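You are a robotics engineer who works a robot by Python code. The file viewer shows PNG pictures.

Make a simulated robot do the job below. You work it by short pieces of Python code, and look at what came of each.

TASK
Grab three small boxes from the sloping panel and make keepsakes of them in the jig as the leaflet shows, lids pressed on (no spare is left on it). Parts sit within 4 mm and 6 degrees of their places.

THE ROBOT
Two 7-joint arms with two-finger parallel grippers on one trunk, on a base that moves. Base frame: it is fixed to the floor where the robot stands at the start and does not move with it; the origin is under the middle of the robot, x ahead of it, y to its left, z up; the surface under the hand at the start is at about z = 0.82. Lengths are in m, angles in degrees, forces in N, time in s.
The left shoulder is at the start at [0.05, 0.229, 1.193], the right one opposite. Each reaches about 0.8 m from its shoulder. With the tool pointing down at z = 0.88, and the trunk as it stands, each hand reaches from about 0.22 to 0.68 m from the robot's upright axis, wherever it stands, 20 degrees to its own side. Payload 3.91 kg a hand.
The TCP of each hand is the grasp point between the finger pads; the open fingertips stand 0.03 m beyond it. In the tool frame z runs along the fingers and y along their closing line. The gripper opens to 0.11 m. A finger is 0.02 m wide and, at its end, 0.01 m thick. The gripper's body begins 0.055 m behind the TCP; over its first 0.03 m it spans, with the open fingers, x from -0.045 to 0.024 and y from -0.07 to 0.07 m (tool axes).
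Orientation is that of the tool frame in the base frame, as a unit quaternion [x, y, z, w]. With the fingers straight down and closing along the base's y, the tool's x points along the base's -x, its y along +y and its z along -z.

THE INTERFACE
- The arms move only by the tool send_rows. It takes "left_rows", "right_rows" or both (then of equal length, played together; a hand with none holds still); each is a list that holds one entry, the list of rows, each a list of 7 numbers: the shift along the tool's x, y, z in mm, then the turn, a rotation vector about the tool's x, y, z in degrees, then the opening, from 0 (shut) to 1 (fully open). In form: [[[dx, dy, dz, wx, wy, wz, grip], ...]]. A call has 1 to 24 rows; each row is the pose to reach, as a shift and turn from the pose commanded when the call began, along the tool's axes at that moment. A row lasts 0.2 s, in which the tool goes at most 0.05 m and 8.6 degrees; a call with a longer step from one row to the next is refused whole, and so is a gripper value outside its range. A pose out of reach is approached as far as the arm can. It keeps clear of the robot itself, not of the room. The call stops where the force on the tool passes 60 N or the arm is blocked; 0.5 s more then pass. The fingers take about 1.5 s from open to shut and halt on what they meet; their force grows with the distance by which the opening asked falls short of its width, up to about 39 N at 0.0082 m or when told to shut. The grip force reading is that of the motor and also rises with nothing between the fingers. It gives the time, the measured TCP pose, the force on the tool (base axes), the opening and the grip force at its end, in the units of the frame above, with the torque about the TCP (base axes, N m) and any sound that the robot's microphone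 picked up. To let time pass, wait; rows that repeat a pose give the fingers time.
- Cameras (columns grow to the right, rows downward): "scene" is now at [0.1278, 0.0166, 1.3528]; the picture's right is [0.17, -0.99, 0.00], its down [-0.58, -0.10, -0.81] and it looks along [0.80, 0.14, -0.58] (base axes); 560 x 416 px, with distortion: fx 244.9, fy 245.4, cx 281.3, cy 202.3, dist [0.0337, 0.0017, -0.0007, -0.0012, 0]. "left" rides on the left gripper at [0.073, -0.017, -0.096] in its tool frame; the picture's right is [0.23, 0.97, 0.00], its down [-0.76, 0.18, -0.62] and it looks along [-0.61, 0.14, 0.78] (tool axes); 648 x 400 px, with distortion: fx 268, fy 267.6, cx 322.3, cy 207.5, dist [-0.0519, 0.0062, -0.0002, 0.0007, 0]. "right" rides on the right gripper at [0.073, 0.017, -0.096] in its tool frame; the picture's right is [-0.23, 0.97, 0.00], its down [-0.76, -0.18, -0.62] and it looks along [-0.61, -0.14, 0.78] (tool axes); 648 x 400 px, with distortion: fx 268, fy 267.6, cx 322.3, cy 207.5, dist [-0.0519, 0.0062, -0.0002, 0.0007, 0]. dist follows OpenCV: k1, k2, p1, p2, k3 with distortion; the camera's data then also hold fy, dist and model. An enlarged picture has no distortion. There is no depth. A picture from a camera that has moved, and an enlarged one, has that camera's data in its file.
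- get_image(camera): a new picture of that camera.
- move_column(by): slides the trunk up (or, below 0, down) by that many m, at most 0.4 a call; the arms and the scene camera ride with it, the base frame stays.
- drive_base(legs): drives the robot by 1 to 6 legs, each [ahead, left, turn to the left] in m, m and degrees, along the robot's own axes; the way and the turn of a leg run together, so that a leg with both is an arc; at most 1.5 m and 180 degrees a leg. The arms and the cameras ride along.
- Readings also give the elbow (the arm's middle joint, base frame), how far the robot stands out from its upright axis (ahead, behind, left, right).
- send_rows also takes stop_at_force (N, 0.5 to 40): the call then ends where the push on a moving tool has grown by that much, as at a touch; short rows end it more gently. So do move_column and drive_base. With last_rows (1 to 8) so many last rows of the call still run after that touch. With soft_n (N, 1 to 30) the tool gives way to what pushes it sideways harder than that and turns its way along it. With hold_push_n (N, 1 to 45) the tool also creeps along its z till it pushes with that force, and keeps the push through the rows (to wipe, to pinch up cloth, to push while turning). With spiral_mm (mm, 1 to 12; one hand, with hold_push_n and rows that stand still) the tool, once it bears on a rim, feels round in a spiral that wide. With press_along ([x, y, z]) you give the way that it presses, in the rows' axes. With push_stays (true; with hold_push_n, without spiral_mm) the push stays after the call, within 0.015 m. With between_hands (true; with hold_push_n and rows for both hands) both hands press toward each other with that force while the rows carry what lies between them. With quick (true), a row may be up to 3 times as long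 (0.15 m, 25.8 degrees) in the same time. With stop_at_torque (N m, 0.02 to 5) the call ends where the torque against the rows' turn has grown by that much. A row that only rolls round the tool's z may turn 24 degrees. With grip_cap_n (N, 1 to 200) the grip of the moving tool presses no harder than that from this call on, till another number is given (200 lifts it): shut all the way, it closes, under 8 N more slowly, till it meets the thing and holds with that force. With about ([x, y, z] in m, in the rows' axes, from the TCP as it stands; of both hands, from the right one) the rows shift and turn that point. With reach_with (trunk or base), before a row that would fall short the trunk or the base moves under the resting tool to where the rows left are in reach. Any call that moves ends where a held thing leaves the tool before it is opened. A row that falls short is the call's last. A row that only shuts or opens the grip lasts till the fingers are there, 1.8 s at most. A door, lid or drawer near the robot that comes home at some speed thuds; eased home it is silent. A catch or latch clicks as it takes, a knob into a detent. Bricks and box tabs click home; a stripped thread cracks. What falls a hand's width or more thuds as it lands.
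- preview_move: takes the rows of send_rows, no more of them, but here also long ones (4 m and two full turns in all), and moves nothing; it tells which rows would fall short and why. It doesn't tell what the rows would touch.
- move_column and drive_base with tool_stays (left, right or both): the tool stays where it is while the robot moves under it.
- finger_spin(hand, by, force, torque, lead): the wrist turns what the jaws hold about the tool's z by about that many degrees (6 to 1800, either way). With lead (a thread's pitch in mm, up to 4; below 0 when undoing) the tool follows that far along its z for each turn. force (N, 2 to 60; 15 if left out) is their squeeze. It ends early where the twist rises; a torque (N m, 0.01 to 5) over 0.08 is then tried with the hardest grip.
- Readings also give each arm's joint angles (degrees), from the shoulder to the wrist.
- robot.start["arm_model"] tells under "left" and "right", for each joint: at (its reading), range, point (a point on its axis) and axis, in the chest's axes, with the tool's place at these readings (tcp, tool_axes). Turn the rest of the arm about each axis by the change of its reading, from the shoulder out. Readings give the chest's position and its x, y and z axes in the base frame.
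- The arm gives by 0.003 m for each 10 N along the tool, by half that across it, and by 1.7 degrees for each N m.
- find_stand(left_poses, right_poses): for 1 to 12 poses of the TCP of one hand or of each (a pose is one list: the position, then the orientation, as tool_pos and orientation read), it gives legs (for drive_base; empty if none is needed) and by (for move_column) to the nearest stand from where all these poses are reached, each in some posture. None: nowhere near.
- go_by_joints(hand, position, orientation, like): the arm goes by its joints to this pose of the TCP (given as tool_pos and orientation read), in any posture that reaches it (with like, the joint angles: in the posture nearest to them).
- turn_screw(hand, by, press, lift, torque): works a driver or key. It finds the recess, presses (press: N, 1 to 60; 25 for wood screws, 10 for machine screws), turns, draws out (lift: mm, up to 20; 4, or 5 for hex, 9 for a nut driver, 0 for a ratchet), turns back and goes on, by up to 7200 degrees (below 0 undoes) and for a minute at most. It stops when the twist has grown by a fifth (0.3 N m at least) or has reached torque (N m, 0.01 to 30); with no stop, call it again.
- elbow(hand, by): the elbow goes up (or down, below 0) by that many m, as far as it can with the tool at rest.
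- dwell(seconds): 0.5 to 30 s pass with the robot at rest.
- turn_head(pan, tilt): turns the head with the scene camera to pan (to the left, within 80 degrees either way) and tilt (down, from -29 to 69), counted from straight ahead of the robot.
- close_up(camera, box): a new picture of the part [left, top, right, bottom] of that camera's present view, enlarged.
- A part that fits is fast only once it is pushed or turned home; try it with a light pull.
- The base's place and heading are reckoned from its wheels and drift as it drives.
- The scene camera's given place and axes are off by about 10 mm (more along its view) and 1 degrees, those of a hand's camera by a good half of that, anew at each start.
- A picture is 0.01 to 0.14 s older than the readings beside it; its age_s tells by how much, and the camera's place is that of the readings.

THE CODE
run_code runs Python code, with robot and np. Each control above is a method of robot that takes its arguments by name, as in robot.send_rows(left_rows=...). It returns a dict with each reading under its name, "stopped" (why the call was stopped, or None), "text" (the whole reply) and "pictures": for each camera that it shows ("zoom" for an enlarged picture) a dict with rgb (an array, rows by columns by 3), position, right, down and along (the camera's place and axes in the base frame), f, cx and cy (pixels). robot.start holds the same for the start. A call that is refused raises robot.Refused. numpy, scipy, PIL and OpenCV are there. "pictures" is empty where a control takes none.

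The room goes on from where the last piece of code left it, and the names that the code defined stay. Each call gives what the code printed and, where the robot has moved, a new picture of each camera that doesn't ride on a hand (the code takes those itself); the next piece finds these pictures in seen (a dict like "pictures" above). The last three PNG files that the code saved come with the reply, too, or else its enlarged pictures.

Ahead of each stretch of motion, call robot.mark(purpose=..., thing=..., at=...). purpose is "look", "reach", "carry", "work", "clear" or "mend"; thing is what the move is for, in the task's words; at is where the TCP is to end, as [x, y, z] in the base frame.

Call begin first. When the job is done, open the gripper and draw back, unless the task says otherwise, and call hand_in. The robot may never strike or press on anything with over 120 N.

Request:
begin()

```text
The code runs in /workdir/runs/start0.
time_s: 0.0
left_tool_pos: [0.4709, 0.3428, 1.1498]
left_orientation: [0.0, 1.0, 0.0, 0.0]
left_force: [0.5, 0.2, 0.2]
left_torque: [-0.02, -0.04, -0.05]
left_grip_width: 0.11
left_grasp_force: 0.1
left_joint angles: [-38.3, 130.5, 41.7, 89.7, 120.7, -86.3, 25.5]
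left_elbow: [0.1905, 0.456, 1.3455]
right_tool_pos: [0.5276, -0.0535, 1.0449]
right_orientation: [-0.001, 1.0, 0.0, 0.0]
right_force: [0.0, 0.2, 0.0]
right_torque: [-0.01, 0.0, -0.02]
right_grip_width: 0.11
right_grasp_force: 0.0
right_joint angles: [82.5, 14.2, -70.0, 74.4, -102.3, 105.3, -122.8]
right_elbow: [0.3556, -0.2862, 1.1616]
trunk travel left (down, up): [-0.413, 0.09]
robot x, y, heading: [0.0011, -0.0024, 0.1]
stands out: [0.574, 0.295, 0.529, 0.358]
chest position: [0.0001, -0.0003, 1.1926]
chest axes: [[1.0, 0.0, 0.0], [0.0, 1.0, 0.0], [0.0, 0.0, 1.0]]
head pan, tilt: [9.6, 35.8]
at 0 s; pictures: scene
```

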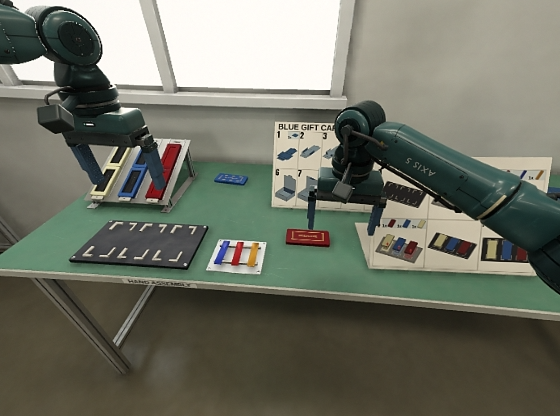

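```python
print(robot.start.keys())
for k,v in robot.start['pictures'].items():
    print(k,{a:b for a,b in v.items() if a!='rgb'})
r=robot.close_up(camera="scene",box=[350,150,560,290])
r=robot.close_up(camera="scene",box=[260,110,380,220])
r=robot.close_up(camera="scene",box=[60,130,280,290])
```

```text
dict_keys(['stopped', 'text', 'time_s', 'left_tool_pos', 'left_orientation', 'left_force', 'left_torque', 'left_grip_width', 'left_grasp_force', 'left_joint angles', 'left_elbow', 'right_tool_pos', 'right_orientation', 'right_force', 'right_torque', 'right_grip_width', 'right_grasp_force', 'right_joint angles', 'right_elbow', 'trunk travel left (down, up)', 'robot x, y, heading', 'stands out', 'chest position', 'chest axes', 'head pan, tilt', 'pictures', 'arm_model'])
scene {'position': array([0.1278, 0.0166, 1.3528]), 'right': array([ 0.1666, -0.986 ,  0.    ]), 'down': array([-0.5766, -0.0974, -0.8112]), 'along': array([ 0.7999,  0.1352, -0.5848]), 'f': 244.9, 'cx': 281.3, 'cy': 202.3, 'fy': 245.4, 'dist': array([ 0.0337,  0.0017, -0.0007, -0.0012,  0.    ]), 'model': 'radial', 'age_s': 0.052}
right {'position': array([ 0.4564, -0.0361,  1.141 ]), 'right': array([ 2.267e-01,  9.740e-01, -2.000e-04]), 'down': array([ 0.7616, -0.1771,  0.6234]), 'along': array([ 0.6071, -0.1415, -0.782 ]), 'f': 268.0, 'cx': 322.3, 'cy': 207.5, 'fy': 267.6, 'dist': array([-0.0519,  0.0062, -0.0002,  0.0007,  0.    ]), 'model': 'radial', 'age_s': 0.035}
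left {'position': array([0.397 , 0.326 , 1.2467]), 'right': array([-0.2282,  0.9736,  0.    ]), 'down': array([0.7607, 0.1783, 0.6241]), 'along': array([ 0.6077,  0.1425, -0.7813]), 'f': 268.0, 'cx': 322.3, 'cy': 207.5, 'fy': 267.6, 'dist': array([-0.0519,  0.0062, -0.0002,  0.0007,  0.    ]), 'model': 'radial', 'age_s': 0.044}
at 0 s; pictures: 002_zoom.png, 003_zoom.png, 004_zoom.png
```

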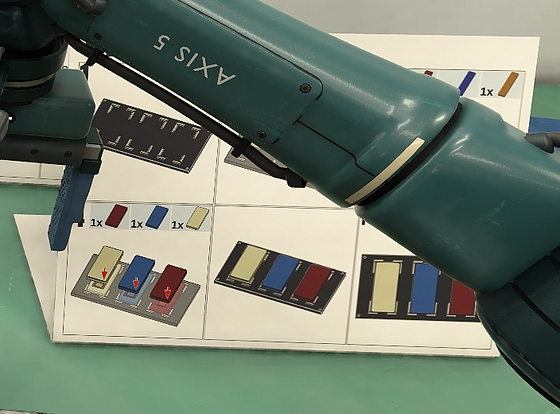

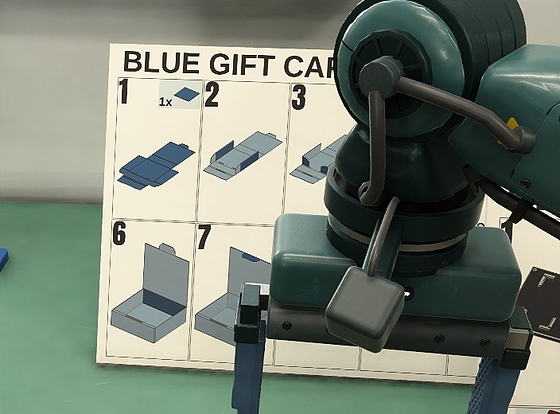

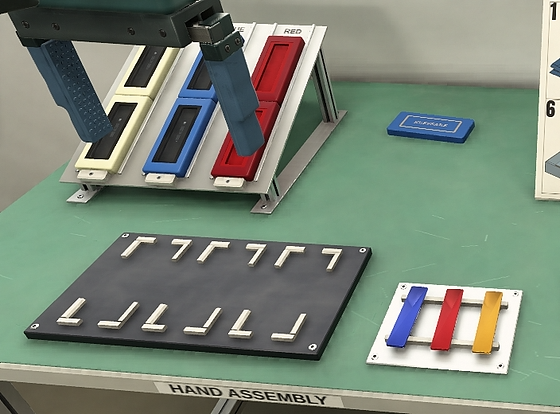

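```python
from PIL import Image
def save(p,name,s=1):
    im=Image.fromarray(p['rgb'])
    if s!=1: im=im.resize((int(im.width*s),int(im.height*s)),Image.LANCZOS)
    im.save(name)
PL=robot.get_image(camera="left")['pictures']
PR=robot.get_image(camera="right")['pictures']
print(PL.keys())
save(PL['left'],'l.png',2);save(PR['right'],'r.png',2)
S0=robot.get_image(camera="scene")['pictures']['scene'];save(S0,'s.png',2)
```

```text
dict_keys(['left'])
at 0 s; pictures: l.png, r.png, s.png
```

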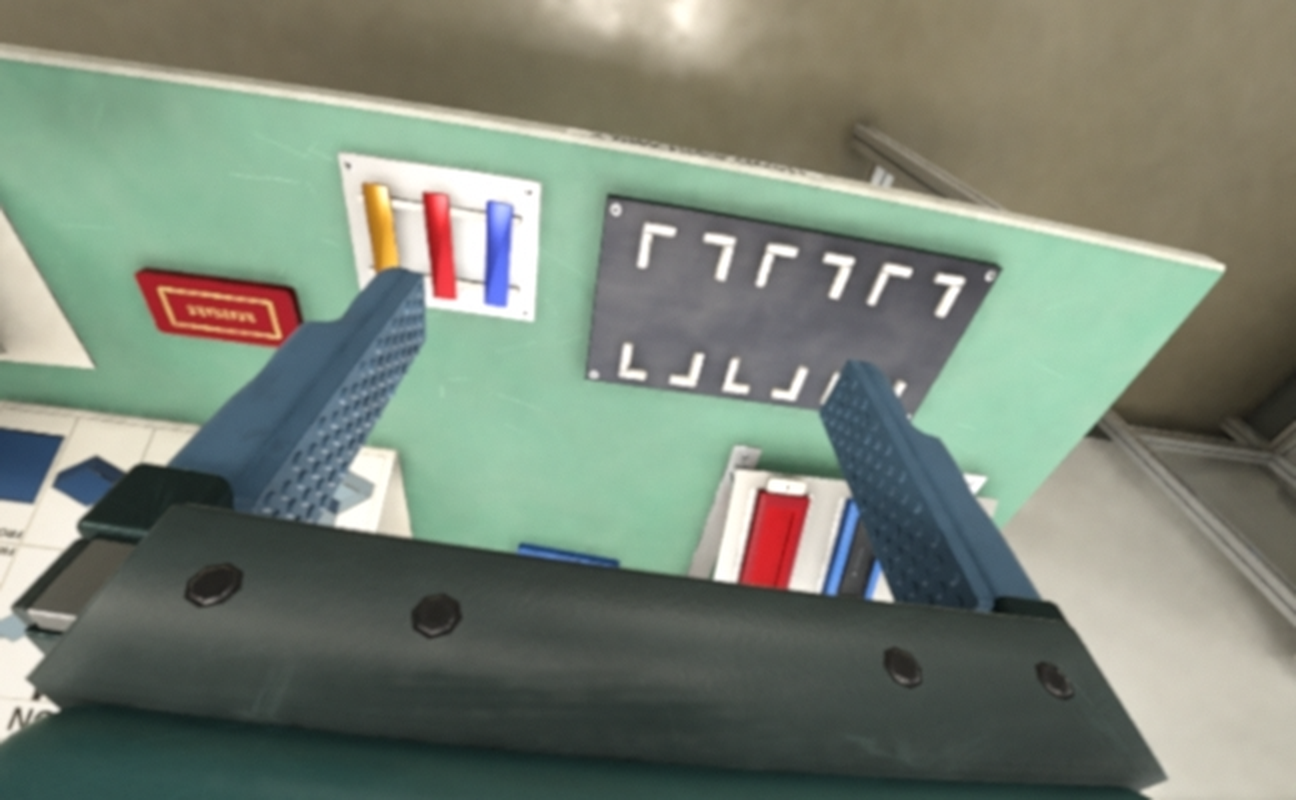

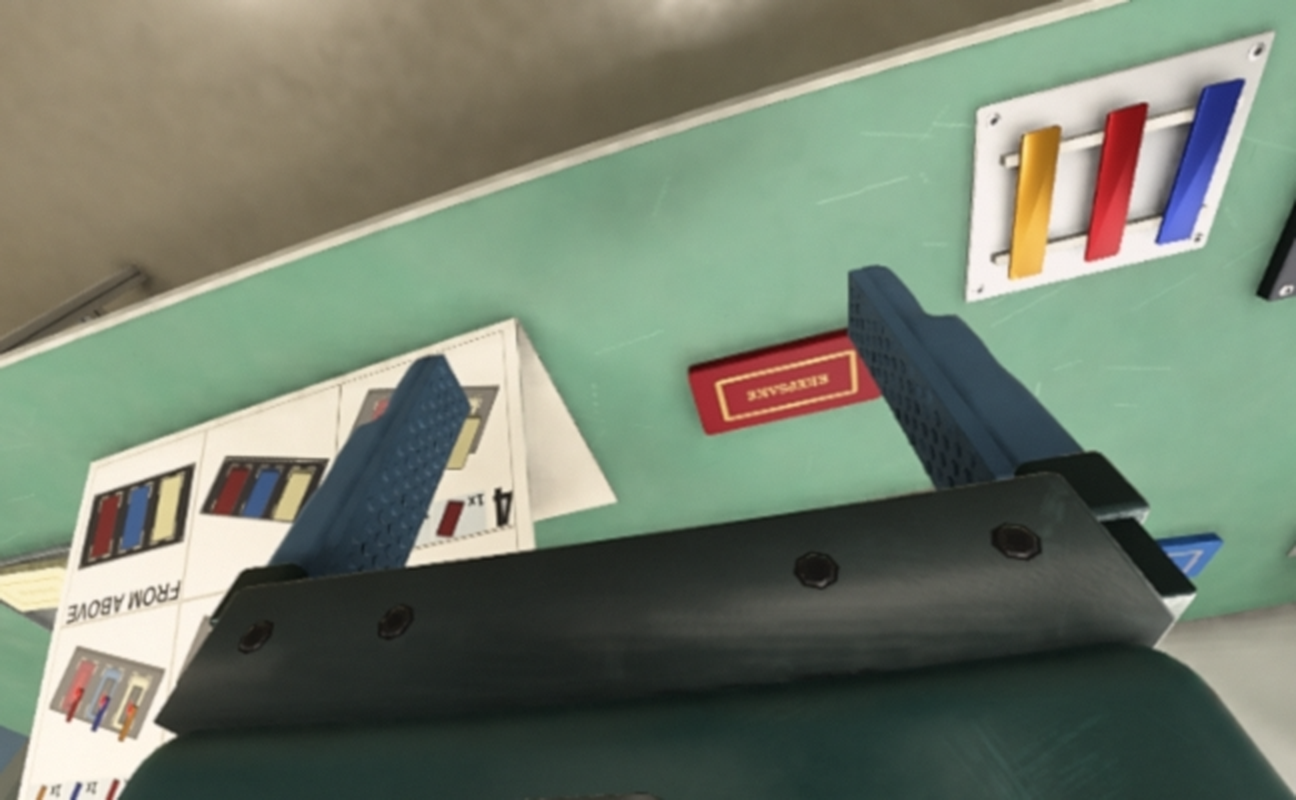

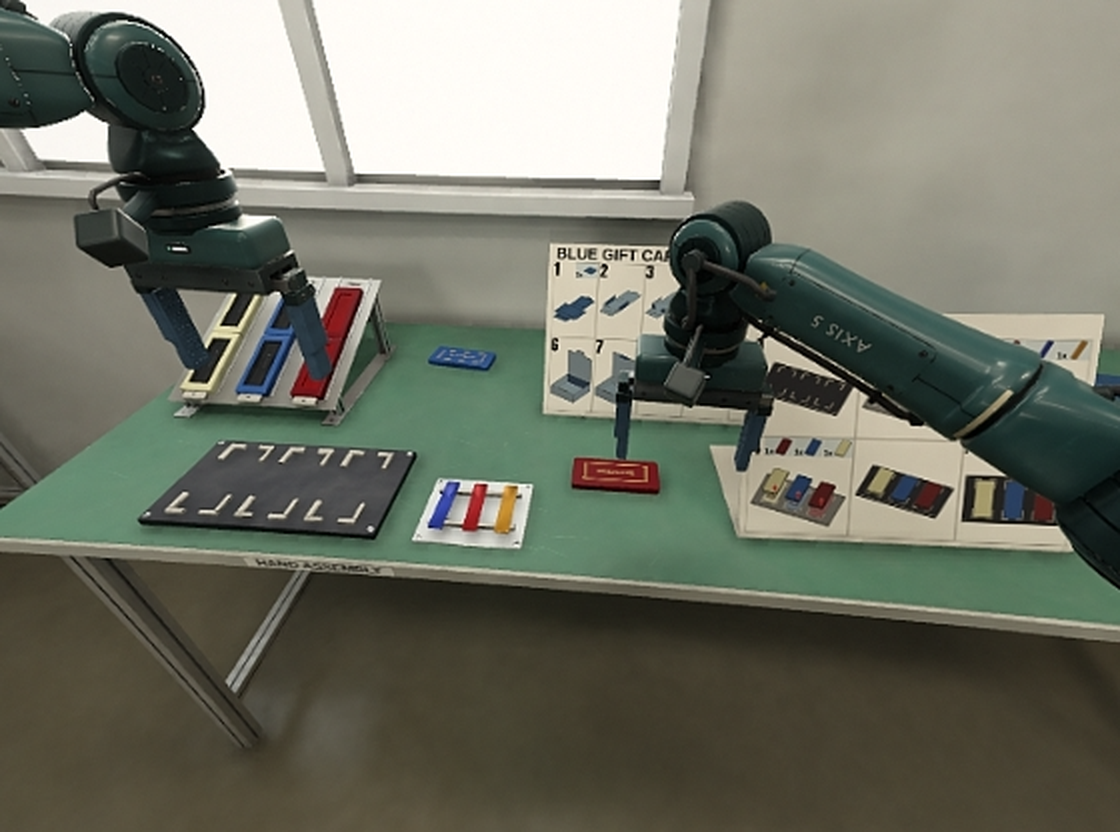

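```python
def zoom(cam,box,name,rot=0,s=1.5):
    p=robot.close_up(camera=cam,box=box)['pictures']['zoom']
    im=Image.fromarray(p['rgb'])
    im=im.resize((int(im.width*s),int(im.height*s)),Image.LANCZOS)
    if rot: im=im.rotate(rot,expand=True)
    im.save(name)
    return p
z=zoom('right',[0,300,120,400],'a.png',180)
print({a:b for a,b in z.items() if a!='rgb'},z['rgb'].shape)
z=zoom('right',[0,200,170,330],'b.png',180)
z=zoom('scene',[470,140,560,210],'c.png')
```

```text
{'position': array([ 0.4564, -0.0361,  1.141 ]), 'right': array([ 2.267e-01,  9.740e-01, -2.000e-04]), 'down': array([ 0.7616, -0.1771,  0.6234]), 'along': array([ 0.6071, -0.1415, -0.782 ]), 'f': 919.3, 'cx': 1279.4, 'cy': -330.1, 'age_s': 0.035} (398, 648, 3)
at 0 s; pictures: a.png, b.png, c.png
```

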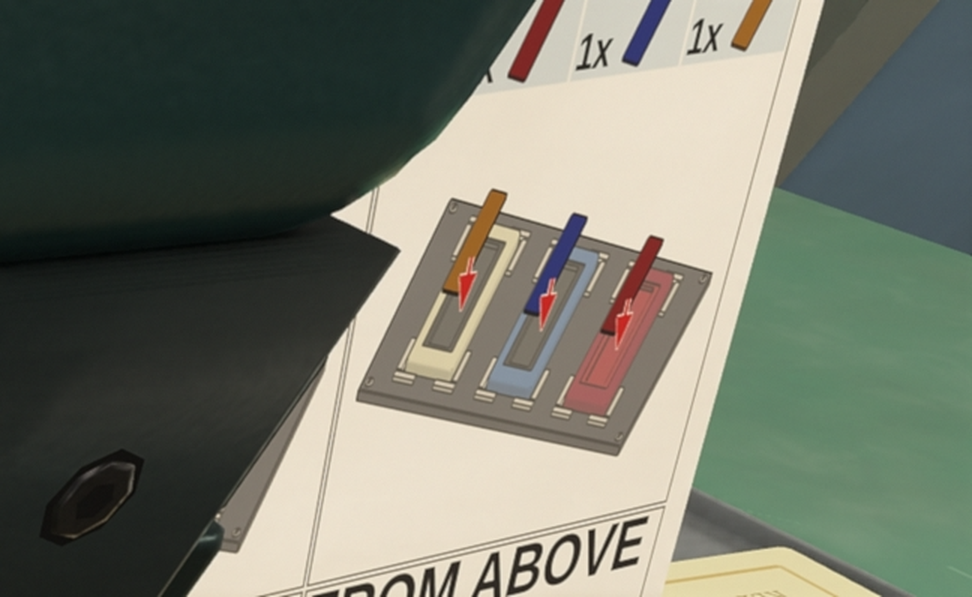

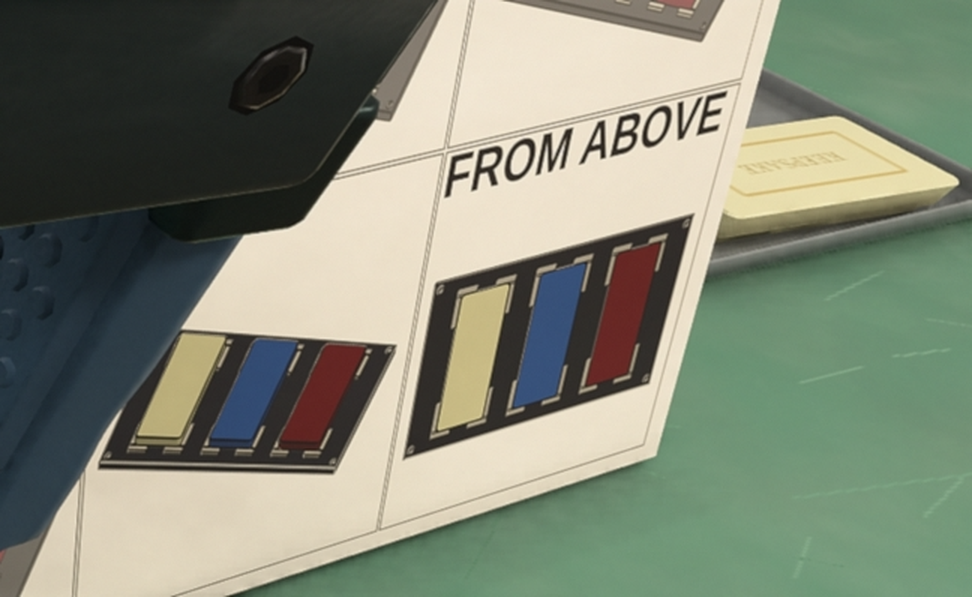

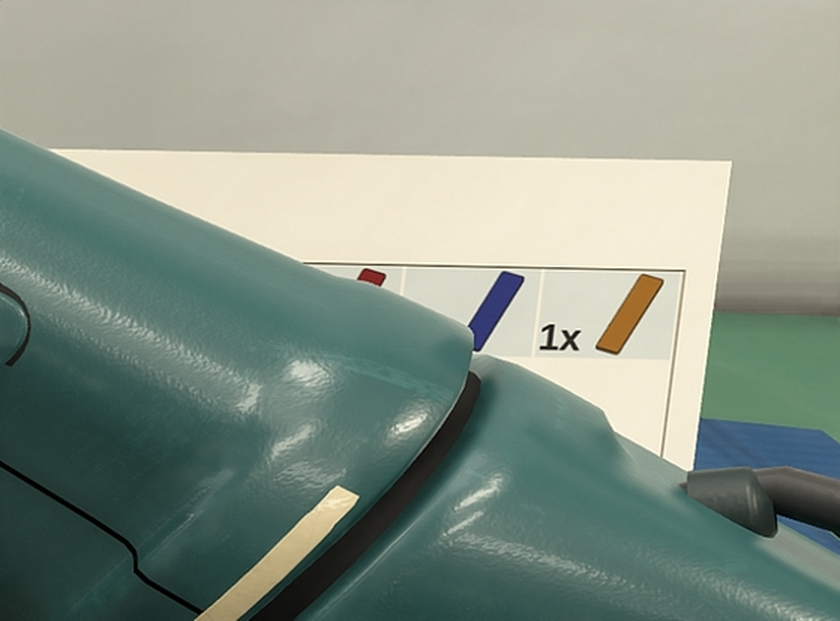

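```python
zA=zoom('scene',[80,130,200,220],'a.png',0,2)
zB=zoom('left',[340,210,510,315],'b.png',180,2)
zC=zoom('scene',[60,210,220,280],'c.png',0,2)
```

```text
at 0 s; pictures: a.png, b.png, c.png
```

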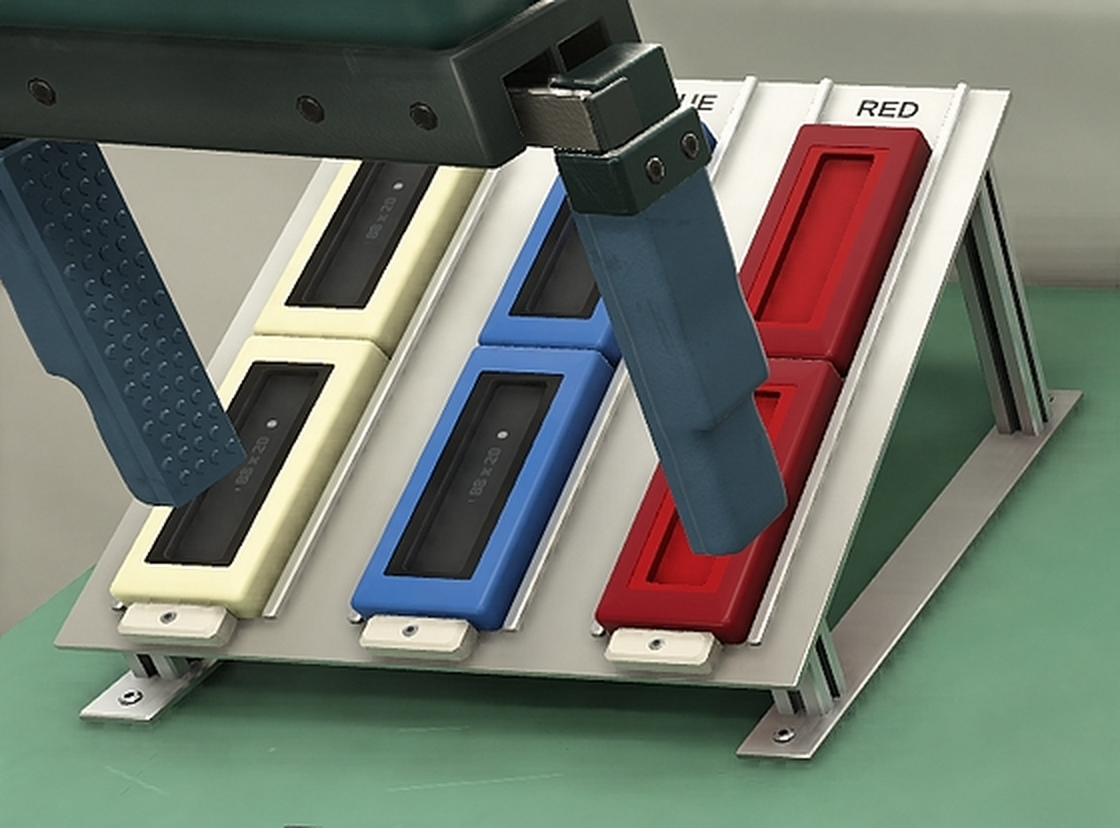

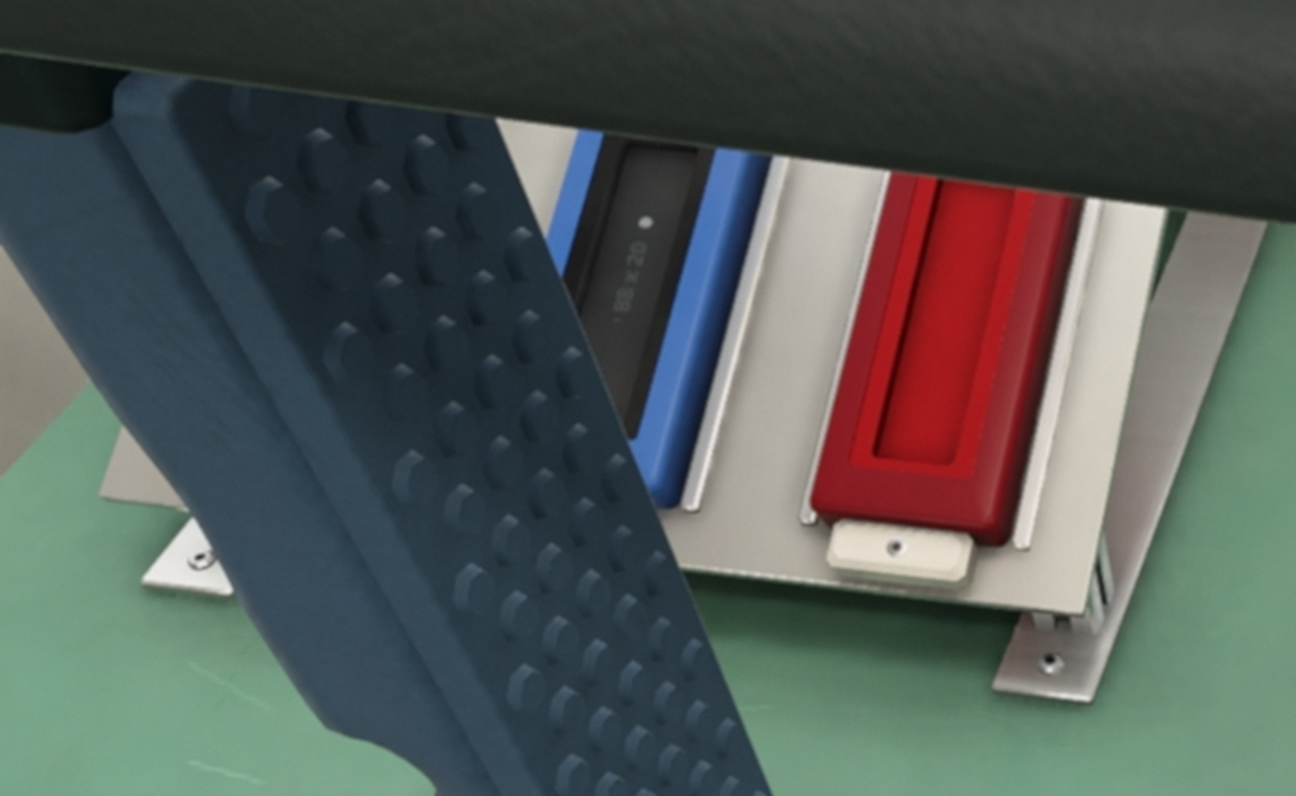

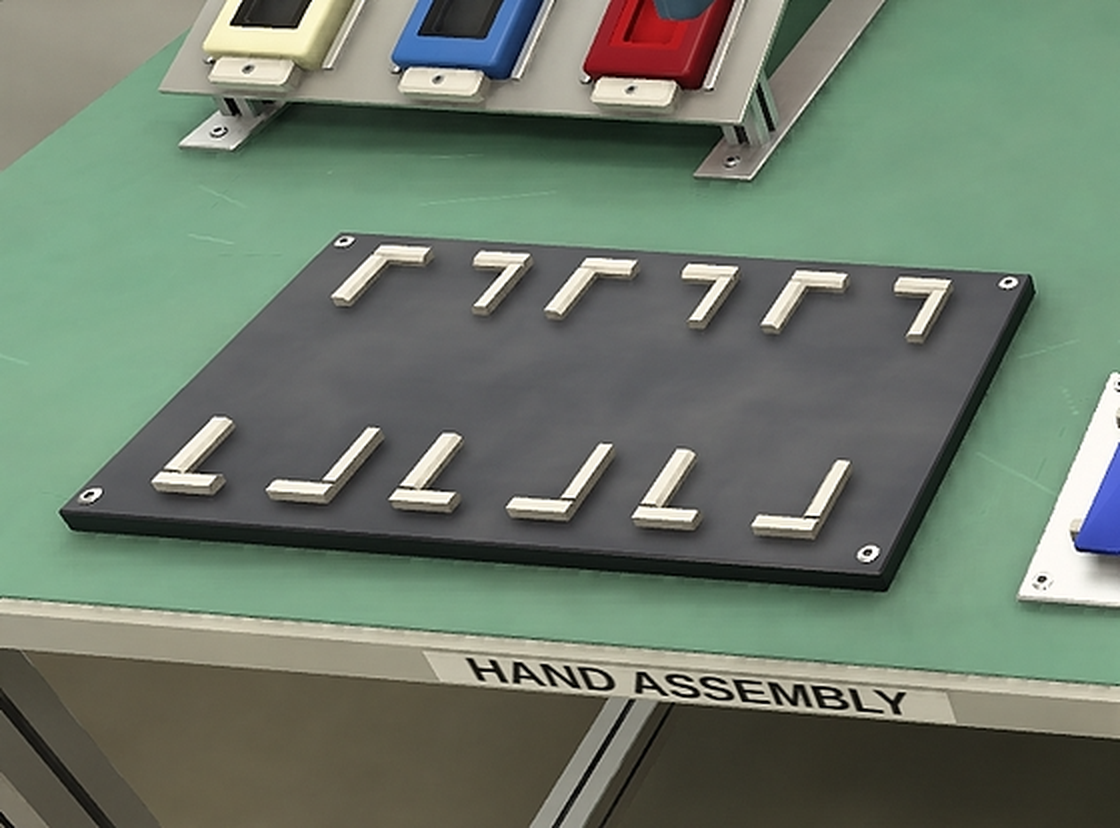

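```python
zD=zoom('left',[280,85,510,225],'a.png',0,2)
zE=zoom('scene',[195,225,275,285],'b.png',0,2)
zF=zoom('right',[440,10,648,160],'c.png',0,2)
```

```text
at 0 s; pictures: a.png, b.png, c.png
```

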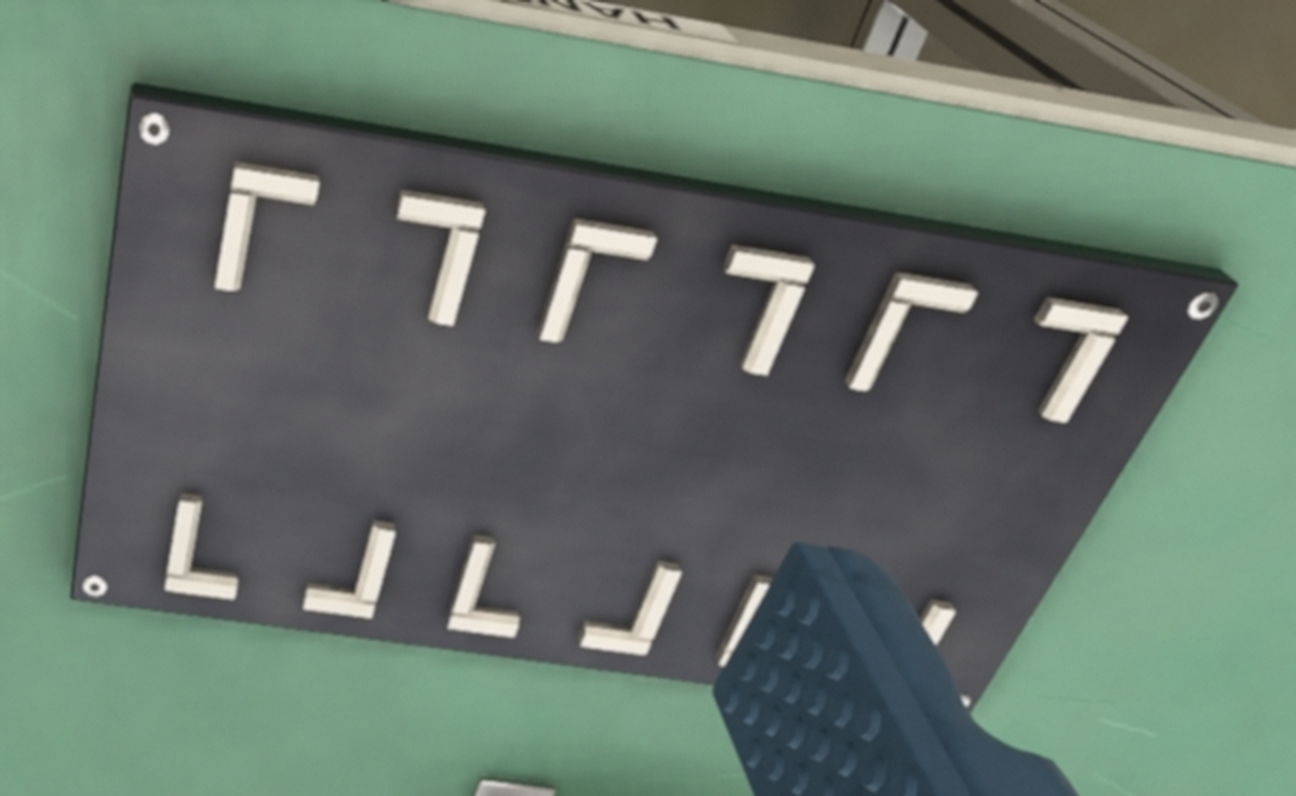

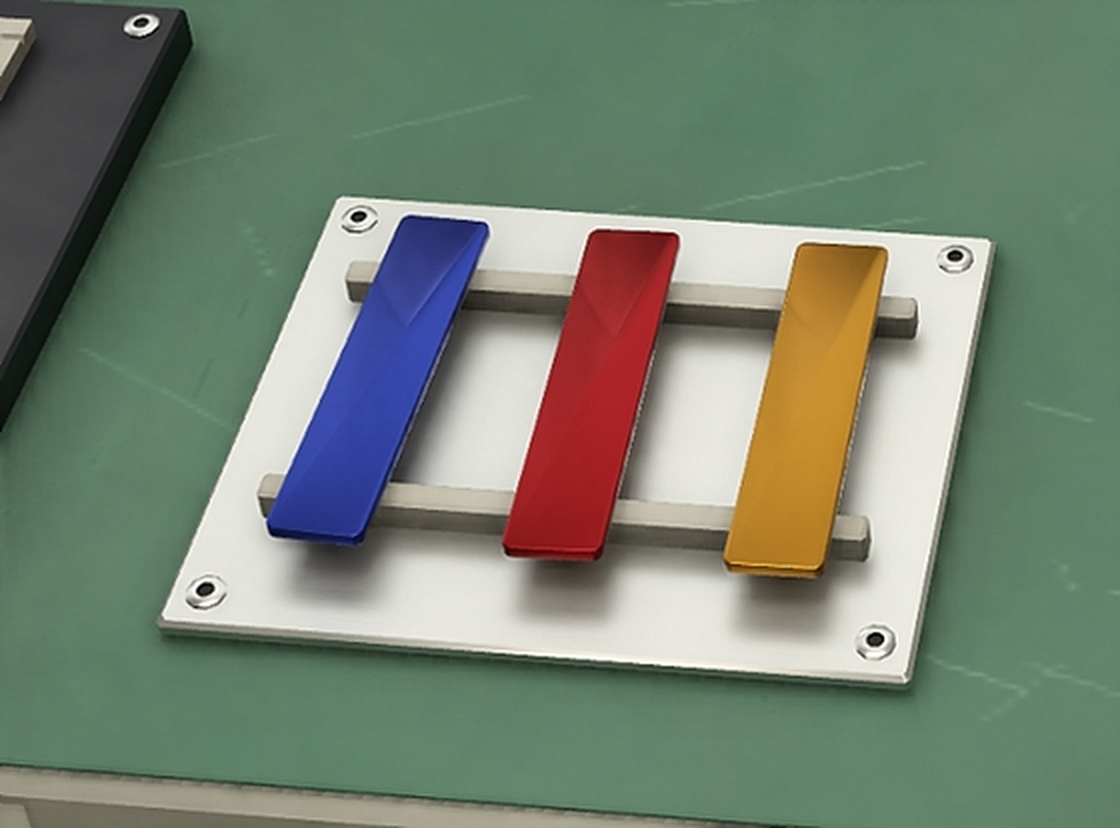

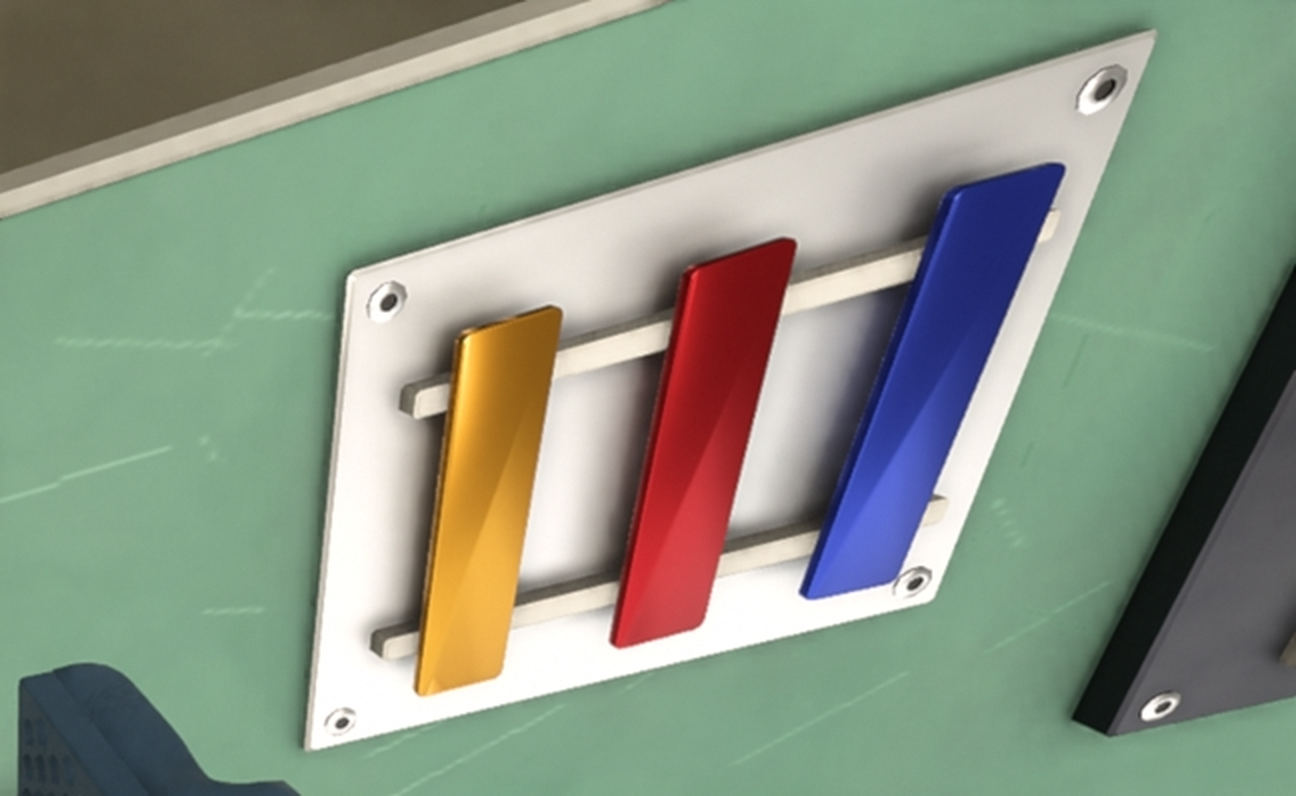

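```python
zG=zoom('left',[150,70,290,170],'a.png',0,2)
zH=zoom('scene',[275,215,340,260],'b.png',0,2)
zI=zoom('scene',[200,155,265,200],'c.png',0,2)
```

```text
at 0 s; pictures: a.png, b.png, c.png
```

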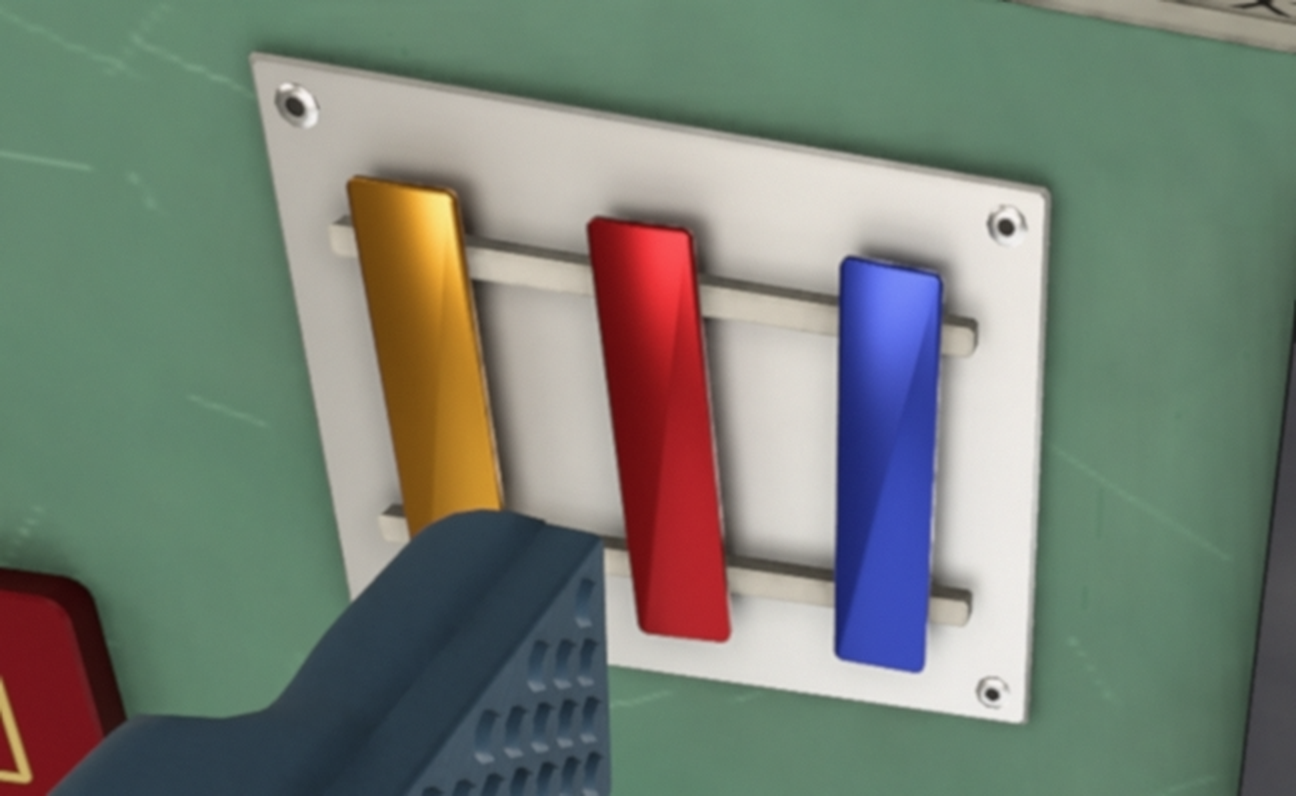

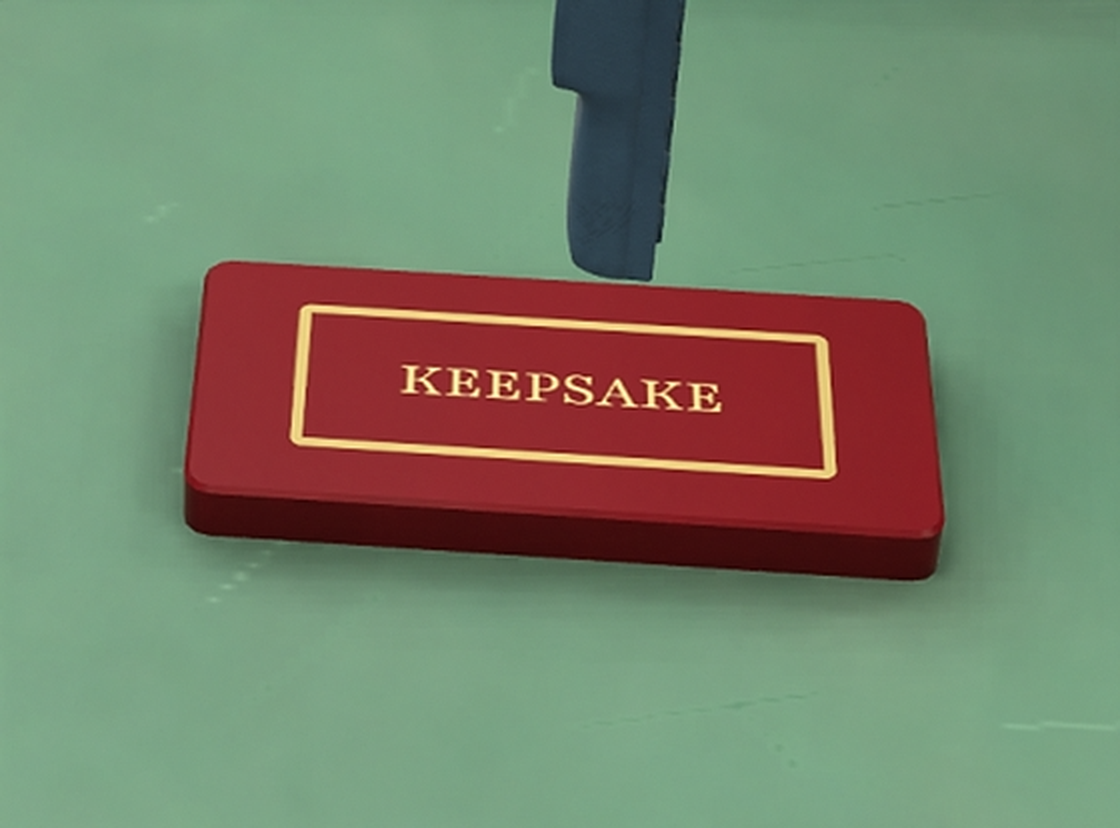

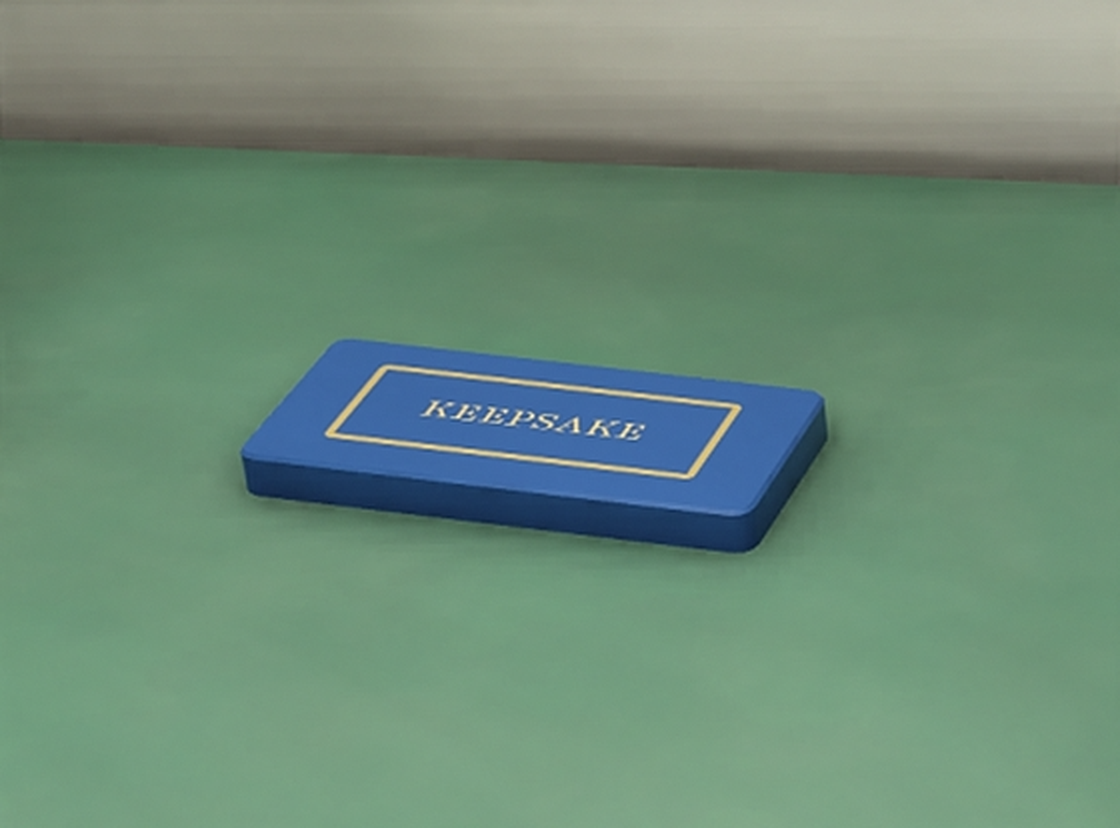

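```python
from scipy.spatial.transform import Rotation as Rot, Slerp
from scipy.optimize import least_squares
import cv2
CAL={'scene':np.zeros(6),'left':np.zeros(6),'right':np.zeros(6)}
def camRT(p,cam,cal=None):
    R=np.stack([p['right'],p['down'],p['along']],1).astype(float)
    U,_,V=np.linalg.svd(R);R=U@V
    c=(cal or CAL)[cam]
    return R@Rot.from_rotvec(c[3:]).as_matrix(), np.array(p['position'])+R@c[:3]
class View:
    def __init__(s,p,cam,sc=2,rot=0): s.p=p;s.cam=cam;s.sc=sc;s.rot=rot
    def nat(s,uv):
        u,v=uv;H,W=s.p['rgb'].shape[:2]
        if s.rot: u=W*s.sc-1-u;v=H*s.sc-1-v
        return np.array([(u+.5)/s.sc-.5,(v+.5)/s.sc-.5])
    def disp(s,uv):
        u=(uv[...,0]+.5)*s.sc-.5;v=(uv[...,1]+.5)*s.sc-.5;H,W=s.p['rgb'].shape[:2]
        if s.rot: u=W*s.sc-1-u;v=H*s.sc-1-v
        return np.stack([u,v],-1)
    def K(s): p=s.p;return np.array([[p['f'],0,p['cx']],[0,p.get('fy',p['f']),p['cy']],[0,0,1.]])
    def ray(s,uv,cal=None):
        n=s.nat(uv);p=s.p
        x=cv2.undistortPoints(n.reshape(1,1,2),s.K(),np.array(p.get('dist',np.zeros(5)))).ravel()
        R,t=camRT(p,s.cam,cal);d=R@np.array([x[0],x[1],1]);return t,d/np.linalg.norm(d)
    def projn(s,X,cal=None):
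        X=np.atleast_2d(X).astype(float);R,t=camRT(s.p,s.cam,cal);Y=(X-t)@R
        if 'dist' in s.p: return cv2.projectPoints(Y,np.zeros(3),np.zeros(3),s.K(),np.array(s.p['dist']))[0].reshape(-1,2)
        return Y[:,:2]/Y[:,2:]*s.p['f']+[s.p['cx'],s.p['cy']]
    def proj(s,X,cal=None): return s.disp(s.projn(X,cal))
    def onz(s,uv,z):
        t,d=s.ray(uv);return t+d*(z-t[2])/d[2]
    def onplane(s,uv,P,n):
        t,d=s.ray(uv);return t+d*((P-t)@n)/(d@n)
def tri(*obs):
    A=np.zeros((3,3));b=np.zeros(3);rs=[]
    for v,uv in obs:
        t,d=v.ray(uv);M=np.eye(3)-np.outer(d,d);A+=M;b+=M@t;rs.append((M,t))
    X=np.linalg.solve(A,b);return X,[round(1000*np.linalg.norm(M@(X-t)),1) for M,t in rs]
vA=View(zA,'scene');vB=View(zB,'left',2,180);vC=View(zC,'scene');vD=View(zD,'left');vE=View(zE,'scene');vF=View(zF,'right');vG=View(zG,'left');vH=View(zH,'scene');vI=View(zI,'scene')
OBS={'J1':[(vC,(868,553)),(vD,(154,129))],'J2':[(vC,(90,495)),(vD,(1202,305))],
'J4':[(vE,(141,23)),(vD,(94,586)),(vF,(1161,707))],
'P1':[(vE,(875,639)),(vF,(388,302)),(vG,(295,106))],'P2':[(vE,(205,589)),(vF,(1104,89)),(vG,(1006,227))],
'P3':[(vE,(358,216)),(vF,(914,582)),(vG,(992,693))],'P4':[(vE,(955,256)),(vF,(341,722))],
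'R1':[(vA,(784,735)),(vB,(1050,662))],'R2':[(vA,(130,696)),(vB,(201,559))],'Sr':[(vA,(656,644)),(vB,(896,547))]}
np.set_printoptions(precision=4,suppress=True,linewidth=150)
for k,o in OBS.items(): print(k,*tri(*o))
def bundle(extra=None):
    global LM
    ks=list(OBS);X0=np.concatenate([tri(*OBS[k])[0] for k in ks])
    cams=['scene','left','right']
    def f(x):
        cal={c:x[6*i:6*i+6] for i,c in enumerate(cams)};r=[]
        for c in cams:
            s=1 if c=='scene' else .55
            r+=list(cal[c][:3]/(np.array([.006,.006,.01])*s))+list(cal[c][3:]/(np.radians(.7)*s))
        L={k:x[18+3*i:21+3*i] for i,k in enumerate(ks)}
        for k in ks:
            for v,uv in OBS[k]:
                dist=np.linalg.norm(L[k]-v.p['position'])
                sig=np.hypot(1.0,v.p['f']*v.sc*0.0003/dist)
                r+=list((v.proj(L[k],cal)[0]-uv)/sig)
        if extra: r+=list(extra(L,cal))
        return np.array(r)
    s=least_squares(f,np.concatenate([CAL[c] for c in cams]+[X0]),x_scale=.01)
    for i,c in enumerate(cams): CAL[c]=s.x[6*i:6*i+6]
    LM={k:s.x[18+3*i:21+3*i] for i,k in enumerate(ks)}
    C=np.linalg.inv(s.jac.T@s.jac);sd=np.sqrt(np.diag(C))
    print('cost',s.cost,len(s.fun))
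    for i,c in enumerate(cams): print(c,CAL[c][:3]*1000,np.degrees(CAL[c][3:]),'sd',sd[6*i:6*i+3]*1000)
    for i,k in enumerate(ks): print(k,LM[k],(sd[18+3*i:21+3*i]*1000).round(1),tri(*OBS[k])[1])
def level(L,cal):
    return [(L['J1'][2]-L['J2'][2])/.0002,(L['J1'][2]-L['J4'][2])/.0002]+[(L['P1'][2]-L[k][2])/.0002 for k in('P2','P3','P4')]+[(L['R1'][2]-L['R2'][2])/.0002]
bundle(level)
```

```text
J1 [0.5212 0.338  0.8368] [np.float64(7.3), np.float64(7.3)]
J2 [0.5098 0.6685 0.8134] [np.float64(5.6), np.float64(5.6)]
J4 [0.6851 0.3508 0.8272] [np.float64(13.0), np.float64(6.9), np.float64(7.7)]
P1 [0.5411 0.1392 0.8244] [np.float64(11.6), np.float64(7.1), np.float64(6.4)]
P2 [0.5337 0.2738 0.8207] [np.float64(11.0), np.float64(6.9), np.float64(6.7)]
P3 [0.6379 0.2806 0.8209] [np.float64(12.5), np.float64(7.3), np.float64(6.8)]
P4 [0.6793 0.1677 0.7778] [np.float64(0.2), np.float64(0.2)]
R1 [0.7367 0.5192 0.835 ] [np.float64(8.9), np.float64(8.9)]
R2 [0.7506 0.8236 0.8005] [np.float64(8.5), np.float64(8.5)]
Sr [0.732  0.5549 0.8762] [np.float64(9.0), np.float64(9.0)]
cost 4.822482633078251 72
scene [ 7.059  -7.4736 -3.5576] [-0.0113  0.6597  0.4584] sd [3.1051 3.1961 5.0233]
left [ 0.7063 -1.0335  4.9541] [-0.2001  0.0579  0.2382] sd [3.0986 2.6235 3.7276]
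right [ 0.8043 -1.352  -2.9636] [ 0.1119  0.0778 -0.2967] sd [2.8841 2.6126 4.0689]
J1 [0.5307 0.3365 0.8325] [3.8 3.6 6.1] [np.float64(0.0), np.float64(0.0)]
J2 [0.5111 0.6487 0.8325] [4.2 7.2 6.1] [np.float64(0.0), np.float64(0.0)]
J4 [0.6842 0.3459 0.8325] [5.2 3.8 6.1] [np.float64(0.0), np.float64(0.2), np.float64(0.2)]
P1 [0.5431 0.1371 0.8247] [3.8 2.5 6.1] [np.float64(0.0), np.float64(0.1), np.float64(0.0)]
P2 [0.5348 0.2708 0.8247] [3.8 3.1 6.1] [np.float64(0.1), np.float64(0.0), np.float64(0.1)]
P3 [0.6383 0.2771 0.8247] [4.7 3.2 6.1] [np.float64(0.2), np.float64(0.1), np.float64(0.0)]
P4 [0.6466 0.1435 0.8247] [4.8 2.6 6.1] [np.float64(0.1), np.float64(0.1)]
R1 [0.7577 0.5229 0.8236] [6.5 5.9 6.6] [np.float64(0.1), np.float64(0.1)]
R2 [0.741  0.792  0.8236] [6.7 9.5 6.6] [np.float64(0.1), np.float64(0.1)]
Sr [0.7533 0.5597 0.8659] [6.5 6.3 6.1] [np.float64(0.1), np.float64(0.1)]
at 0 s; pictures: none, as the robot has not moved
```

```python
ex=LM['J4']-LM['J1'];ex[2]=0;ex/=np.linalg.norm(ex);ey=LM['J2']-LM['J1'];print(np.linalg.norm(ey),np.linalg.norm(LM['J4']-LM['J1']));ey/=np.linalg.norm(ey)
print('yaw',np.degrees(np.arctan2(ex[1],ex[0])),np.degrees(np.arctan2(-ey[0],ey[1])))
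def ortho(v,C,ax,ay,w,h,res=0.00025):
    # picture up = ax, picture left = ay
    W=int(w/res);H=int(h/res)
    uu,vv=np.meshgrid(np.arange(W),np.arange(H))
    X=C+((H/2-vv)*res)[...,None]*ax+((W/2-uu)*res)[...,None]*ay
    uv=v.projn(X.reshape(-1,3)).reshape(H,W,2).astype(np.float32)
    return cv2.remap(v.p['rgb'],uv[...,0],uv[...,1],cv2.INTER_CUBIC)
print('red lid')
for uv in [(207,260),(927,302),(946,538),(183,490)]: print(vH.onz(uv,0.834))
print(vH.onz((560,557),.82))
print('blue lid')
for uv in [(335,337),(828,392),(752,518),(238,457)]: print(vI.onz(uv,0.834))
print('bars')
print(tri((vE,(503,548)),(vF,(797,237)),(vG,(693,228))))
print(tri((vE,(680,233)),(vF,(611,648)),(vG,(639,633))))
print(tri((vE,(590,229)),(vF,(704,627)),(vG,(731,643))))
print('panel corners',tri((vA,(797,685)),(vB,(1085,612))),tri((vA,(54,645)),(vB,(101,496))))
print('red recess corners',tri((vA,(646,581)),(vB,(874,456))),tri((vA,(708,585)),(vB,(953,464))))
print('blue recess far',tri((vA,(563,375)),(vB,(717,149))),tri((vA,(472,580)),(vB,(635,438))))
vR0=View(PR['right'],'right');vS0=View(S0,'scene');vL0=View(PL['left'],'left')
print('cream lid',vR0.onz((10,590),.836),'leaflet',vR0.onz((515,320),.82),vR0.onz((92,462),.82),vR0.onz((617,502),.82))
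print('table edge',vL0.onz((1222,268),.82),vL0.onz((10,58),.82),vR0.onz((5,368),.82))
```

```text
0.31287904368031505 0.1537959687266197
yaw 3.5143595446148863 3.5831643596096026
red lid
[0.7139 0.0814 0.834 ]
[ 0.7228 -0.0508  0.834 ]
[ 0.6627 -0.0538  0.834 ]
[0.6541 0.0776 0.834 ]
[0.6618 0.0116 0.82  ]
blue lid
[1.0277 0.4229 0.834 ]
[1.0196 0.2918 0.834 ]
[0.9587 0.2939 0.834 ]
[0.967 0.425 0.834]
bars
(array([0.5464, 0.2129, 0.8334]), [np.float64(0.5), np.float64(0.5), np.float64(0.7)])
(array([0.6354, 0.2016, 0.8337]), [np.float64(0.3), np.float64(0.5), np.float64(0.3)])
(array([0.6333, 0.2214, 0.8344]), [np.float64(0.2), np.float64(0.2), np.float64(0.1)])
panel corners (array([0.753 , 0.5063, 0.8528]), [np.float64(0.0), np.float64(0.0)]) (array([0.7357, 0.8069, 0.8508]), [np.float64(0.1), np.float64(0.1)])
red recess corners (array([0.772 , 0.5705, 0.8808]), [np.float64(0.0), np.float64(0.0)]) (array([0.7785, 0.5505, 0.8765]), [np.float64(0.2), np.float64(0.2)])
blue recess far (array([0.8466, 0.6403, 0.9219]), [np.float64(1.5), np.float64(1.5)]) (array([0.7701, 0.6439, 0.8751]), [np.float64(0.0), np.float64(0.0)])
cream lid [ 0.7767 -0.8269  0.836 ] leaflet [ 0.6034 -0.1598  0.82  ] [ 0.6472 -0.5792  0.82  ] [ 0.793  -0.1381  0.82  ]
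table edge [0.4564 0.8583 0.82  ] [ 0.5175 -0.0971  0.82  ] [ 0.5489 -0.5641  0.82  ]
at 0 s; pictures: none, as the robot has not moved
```

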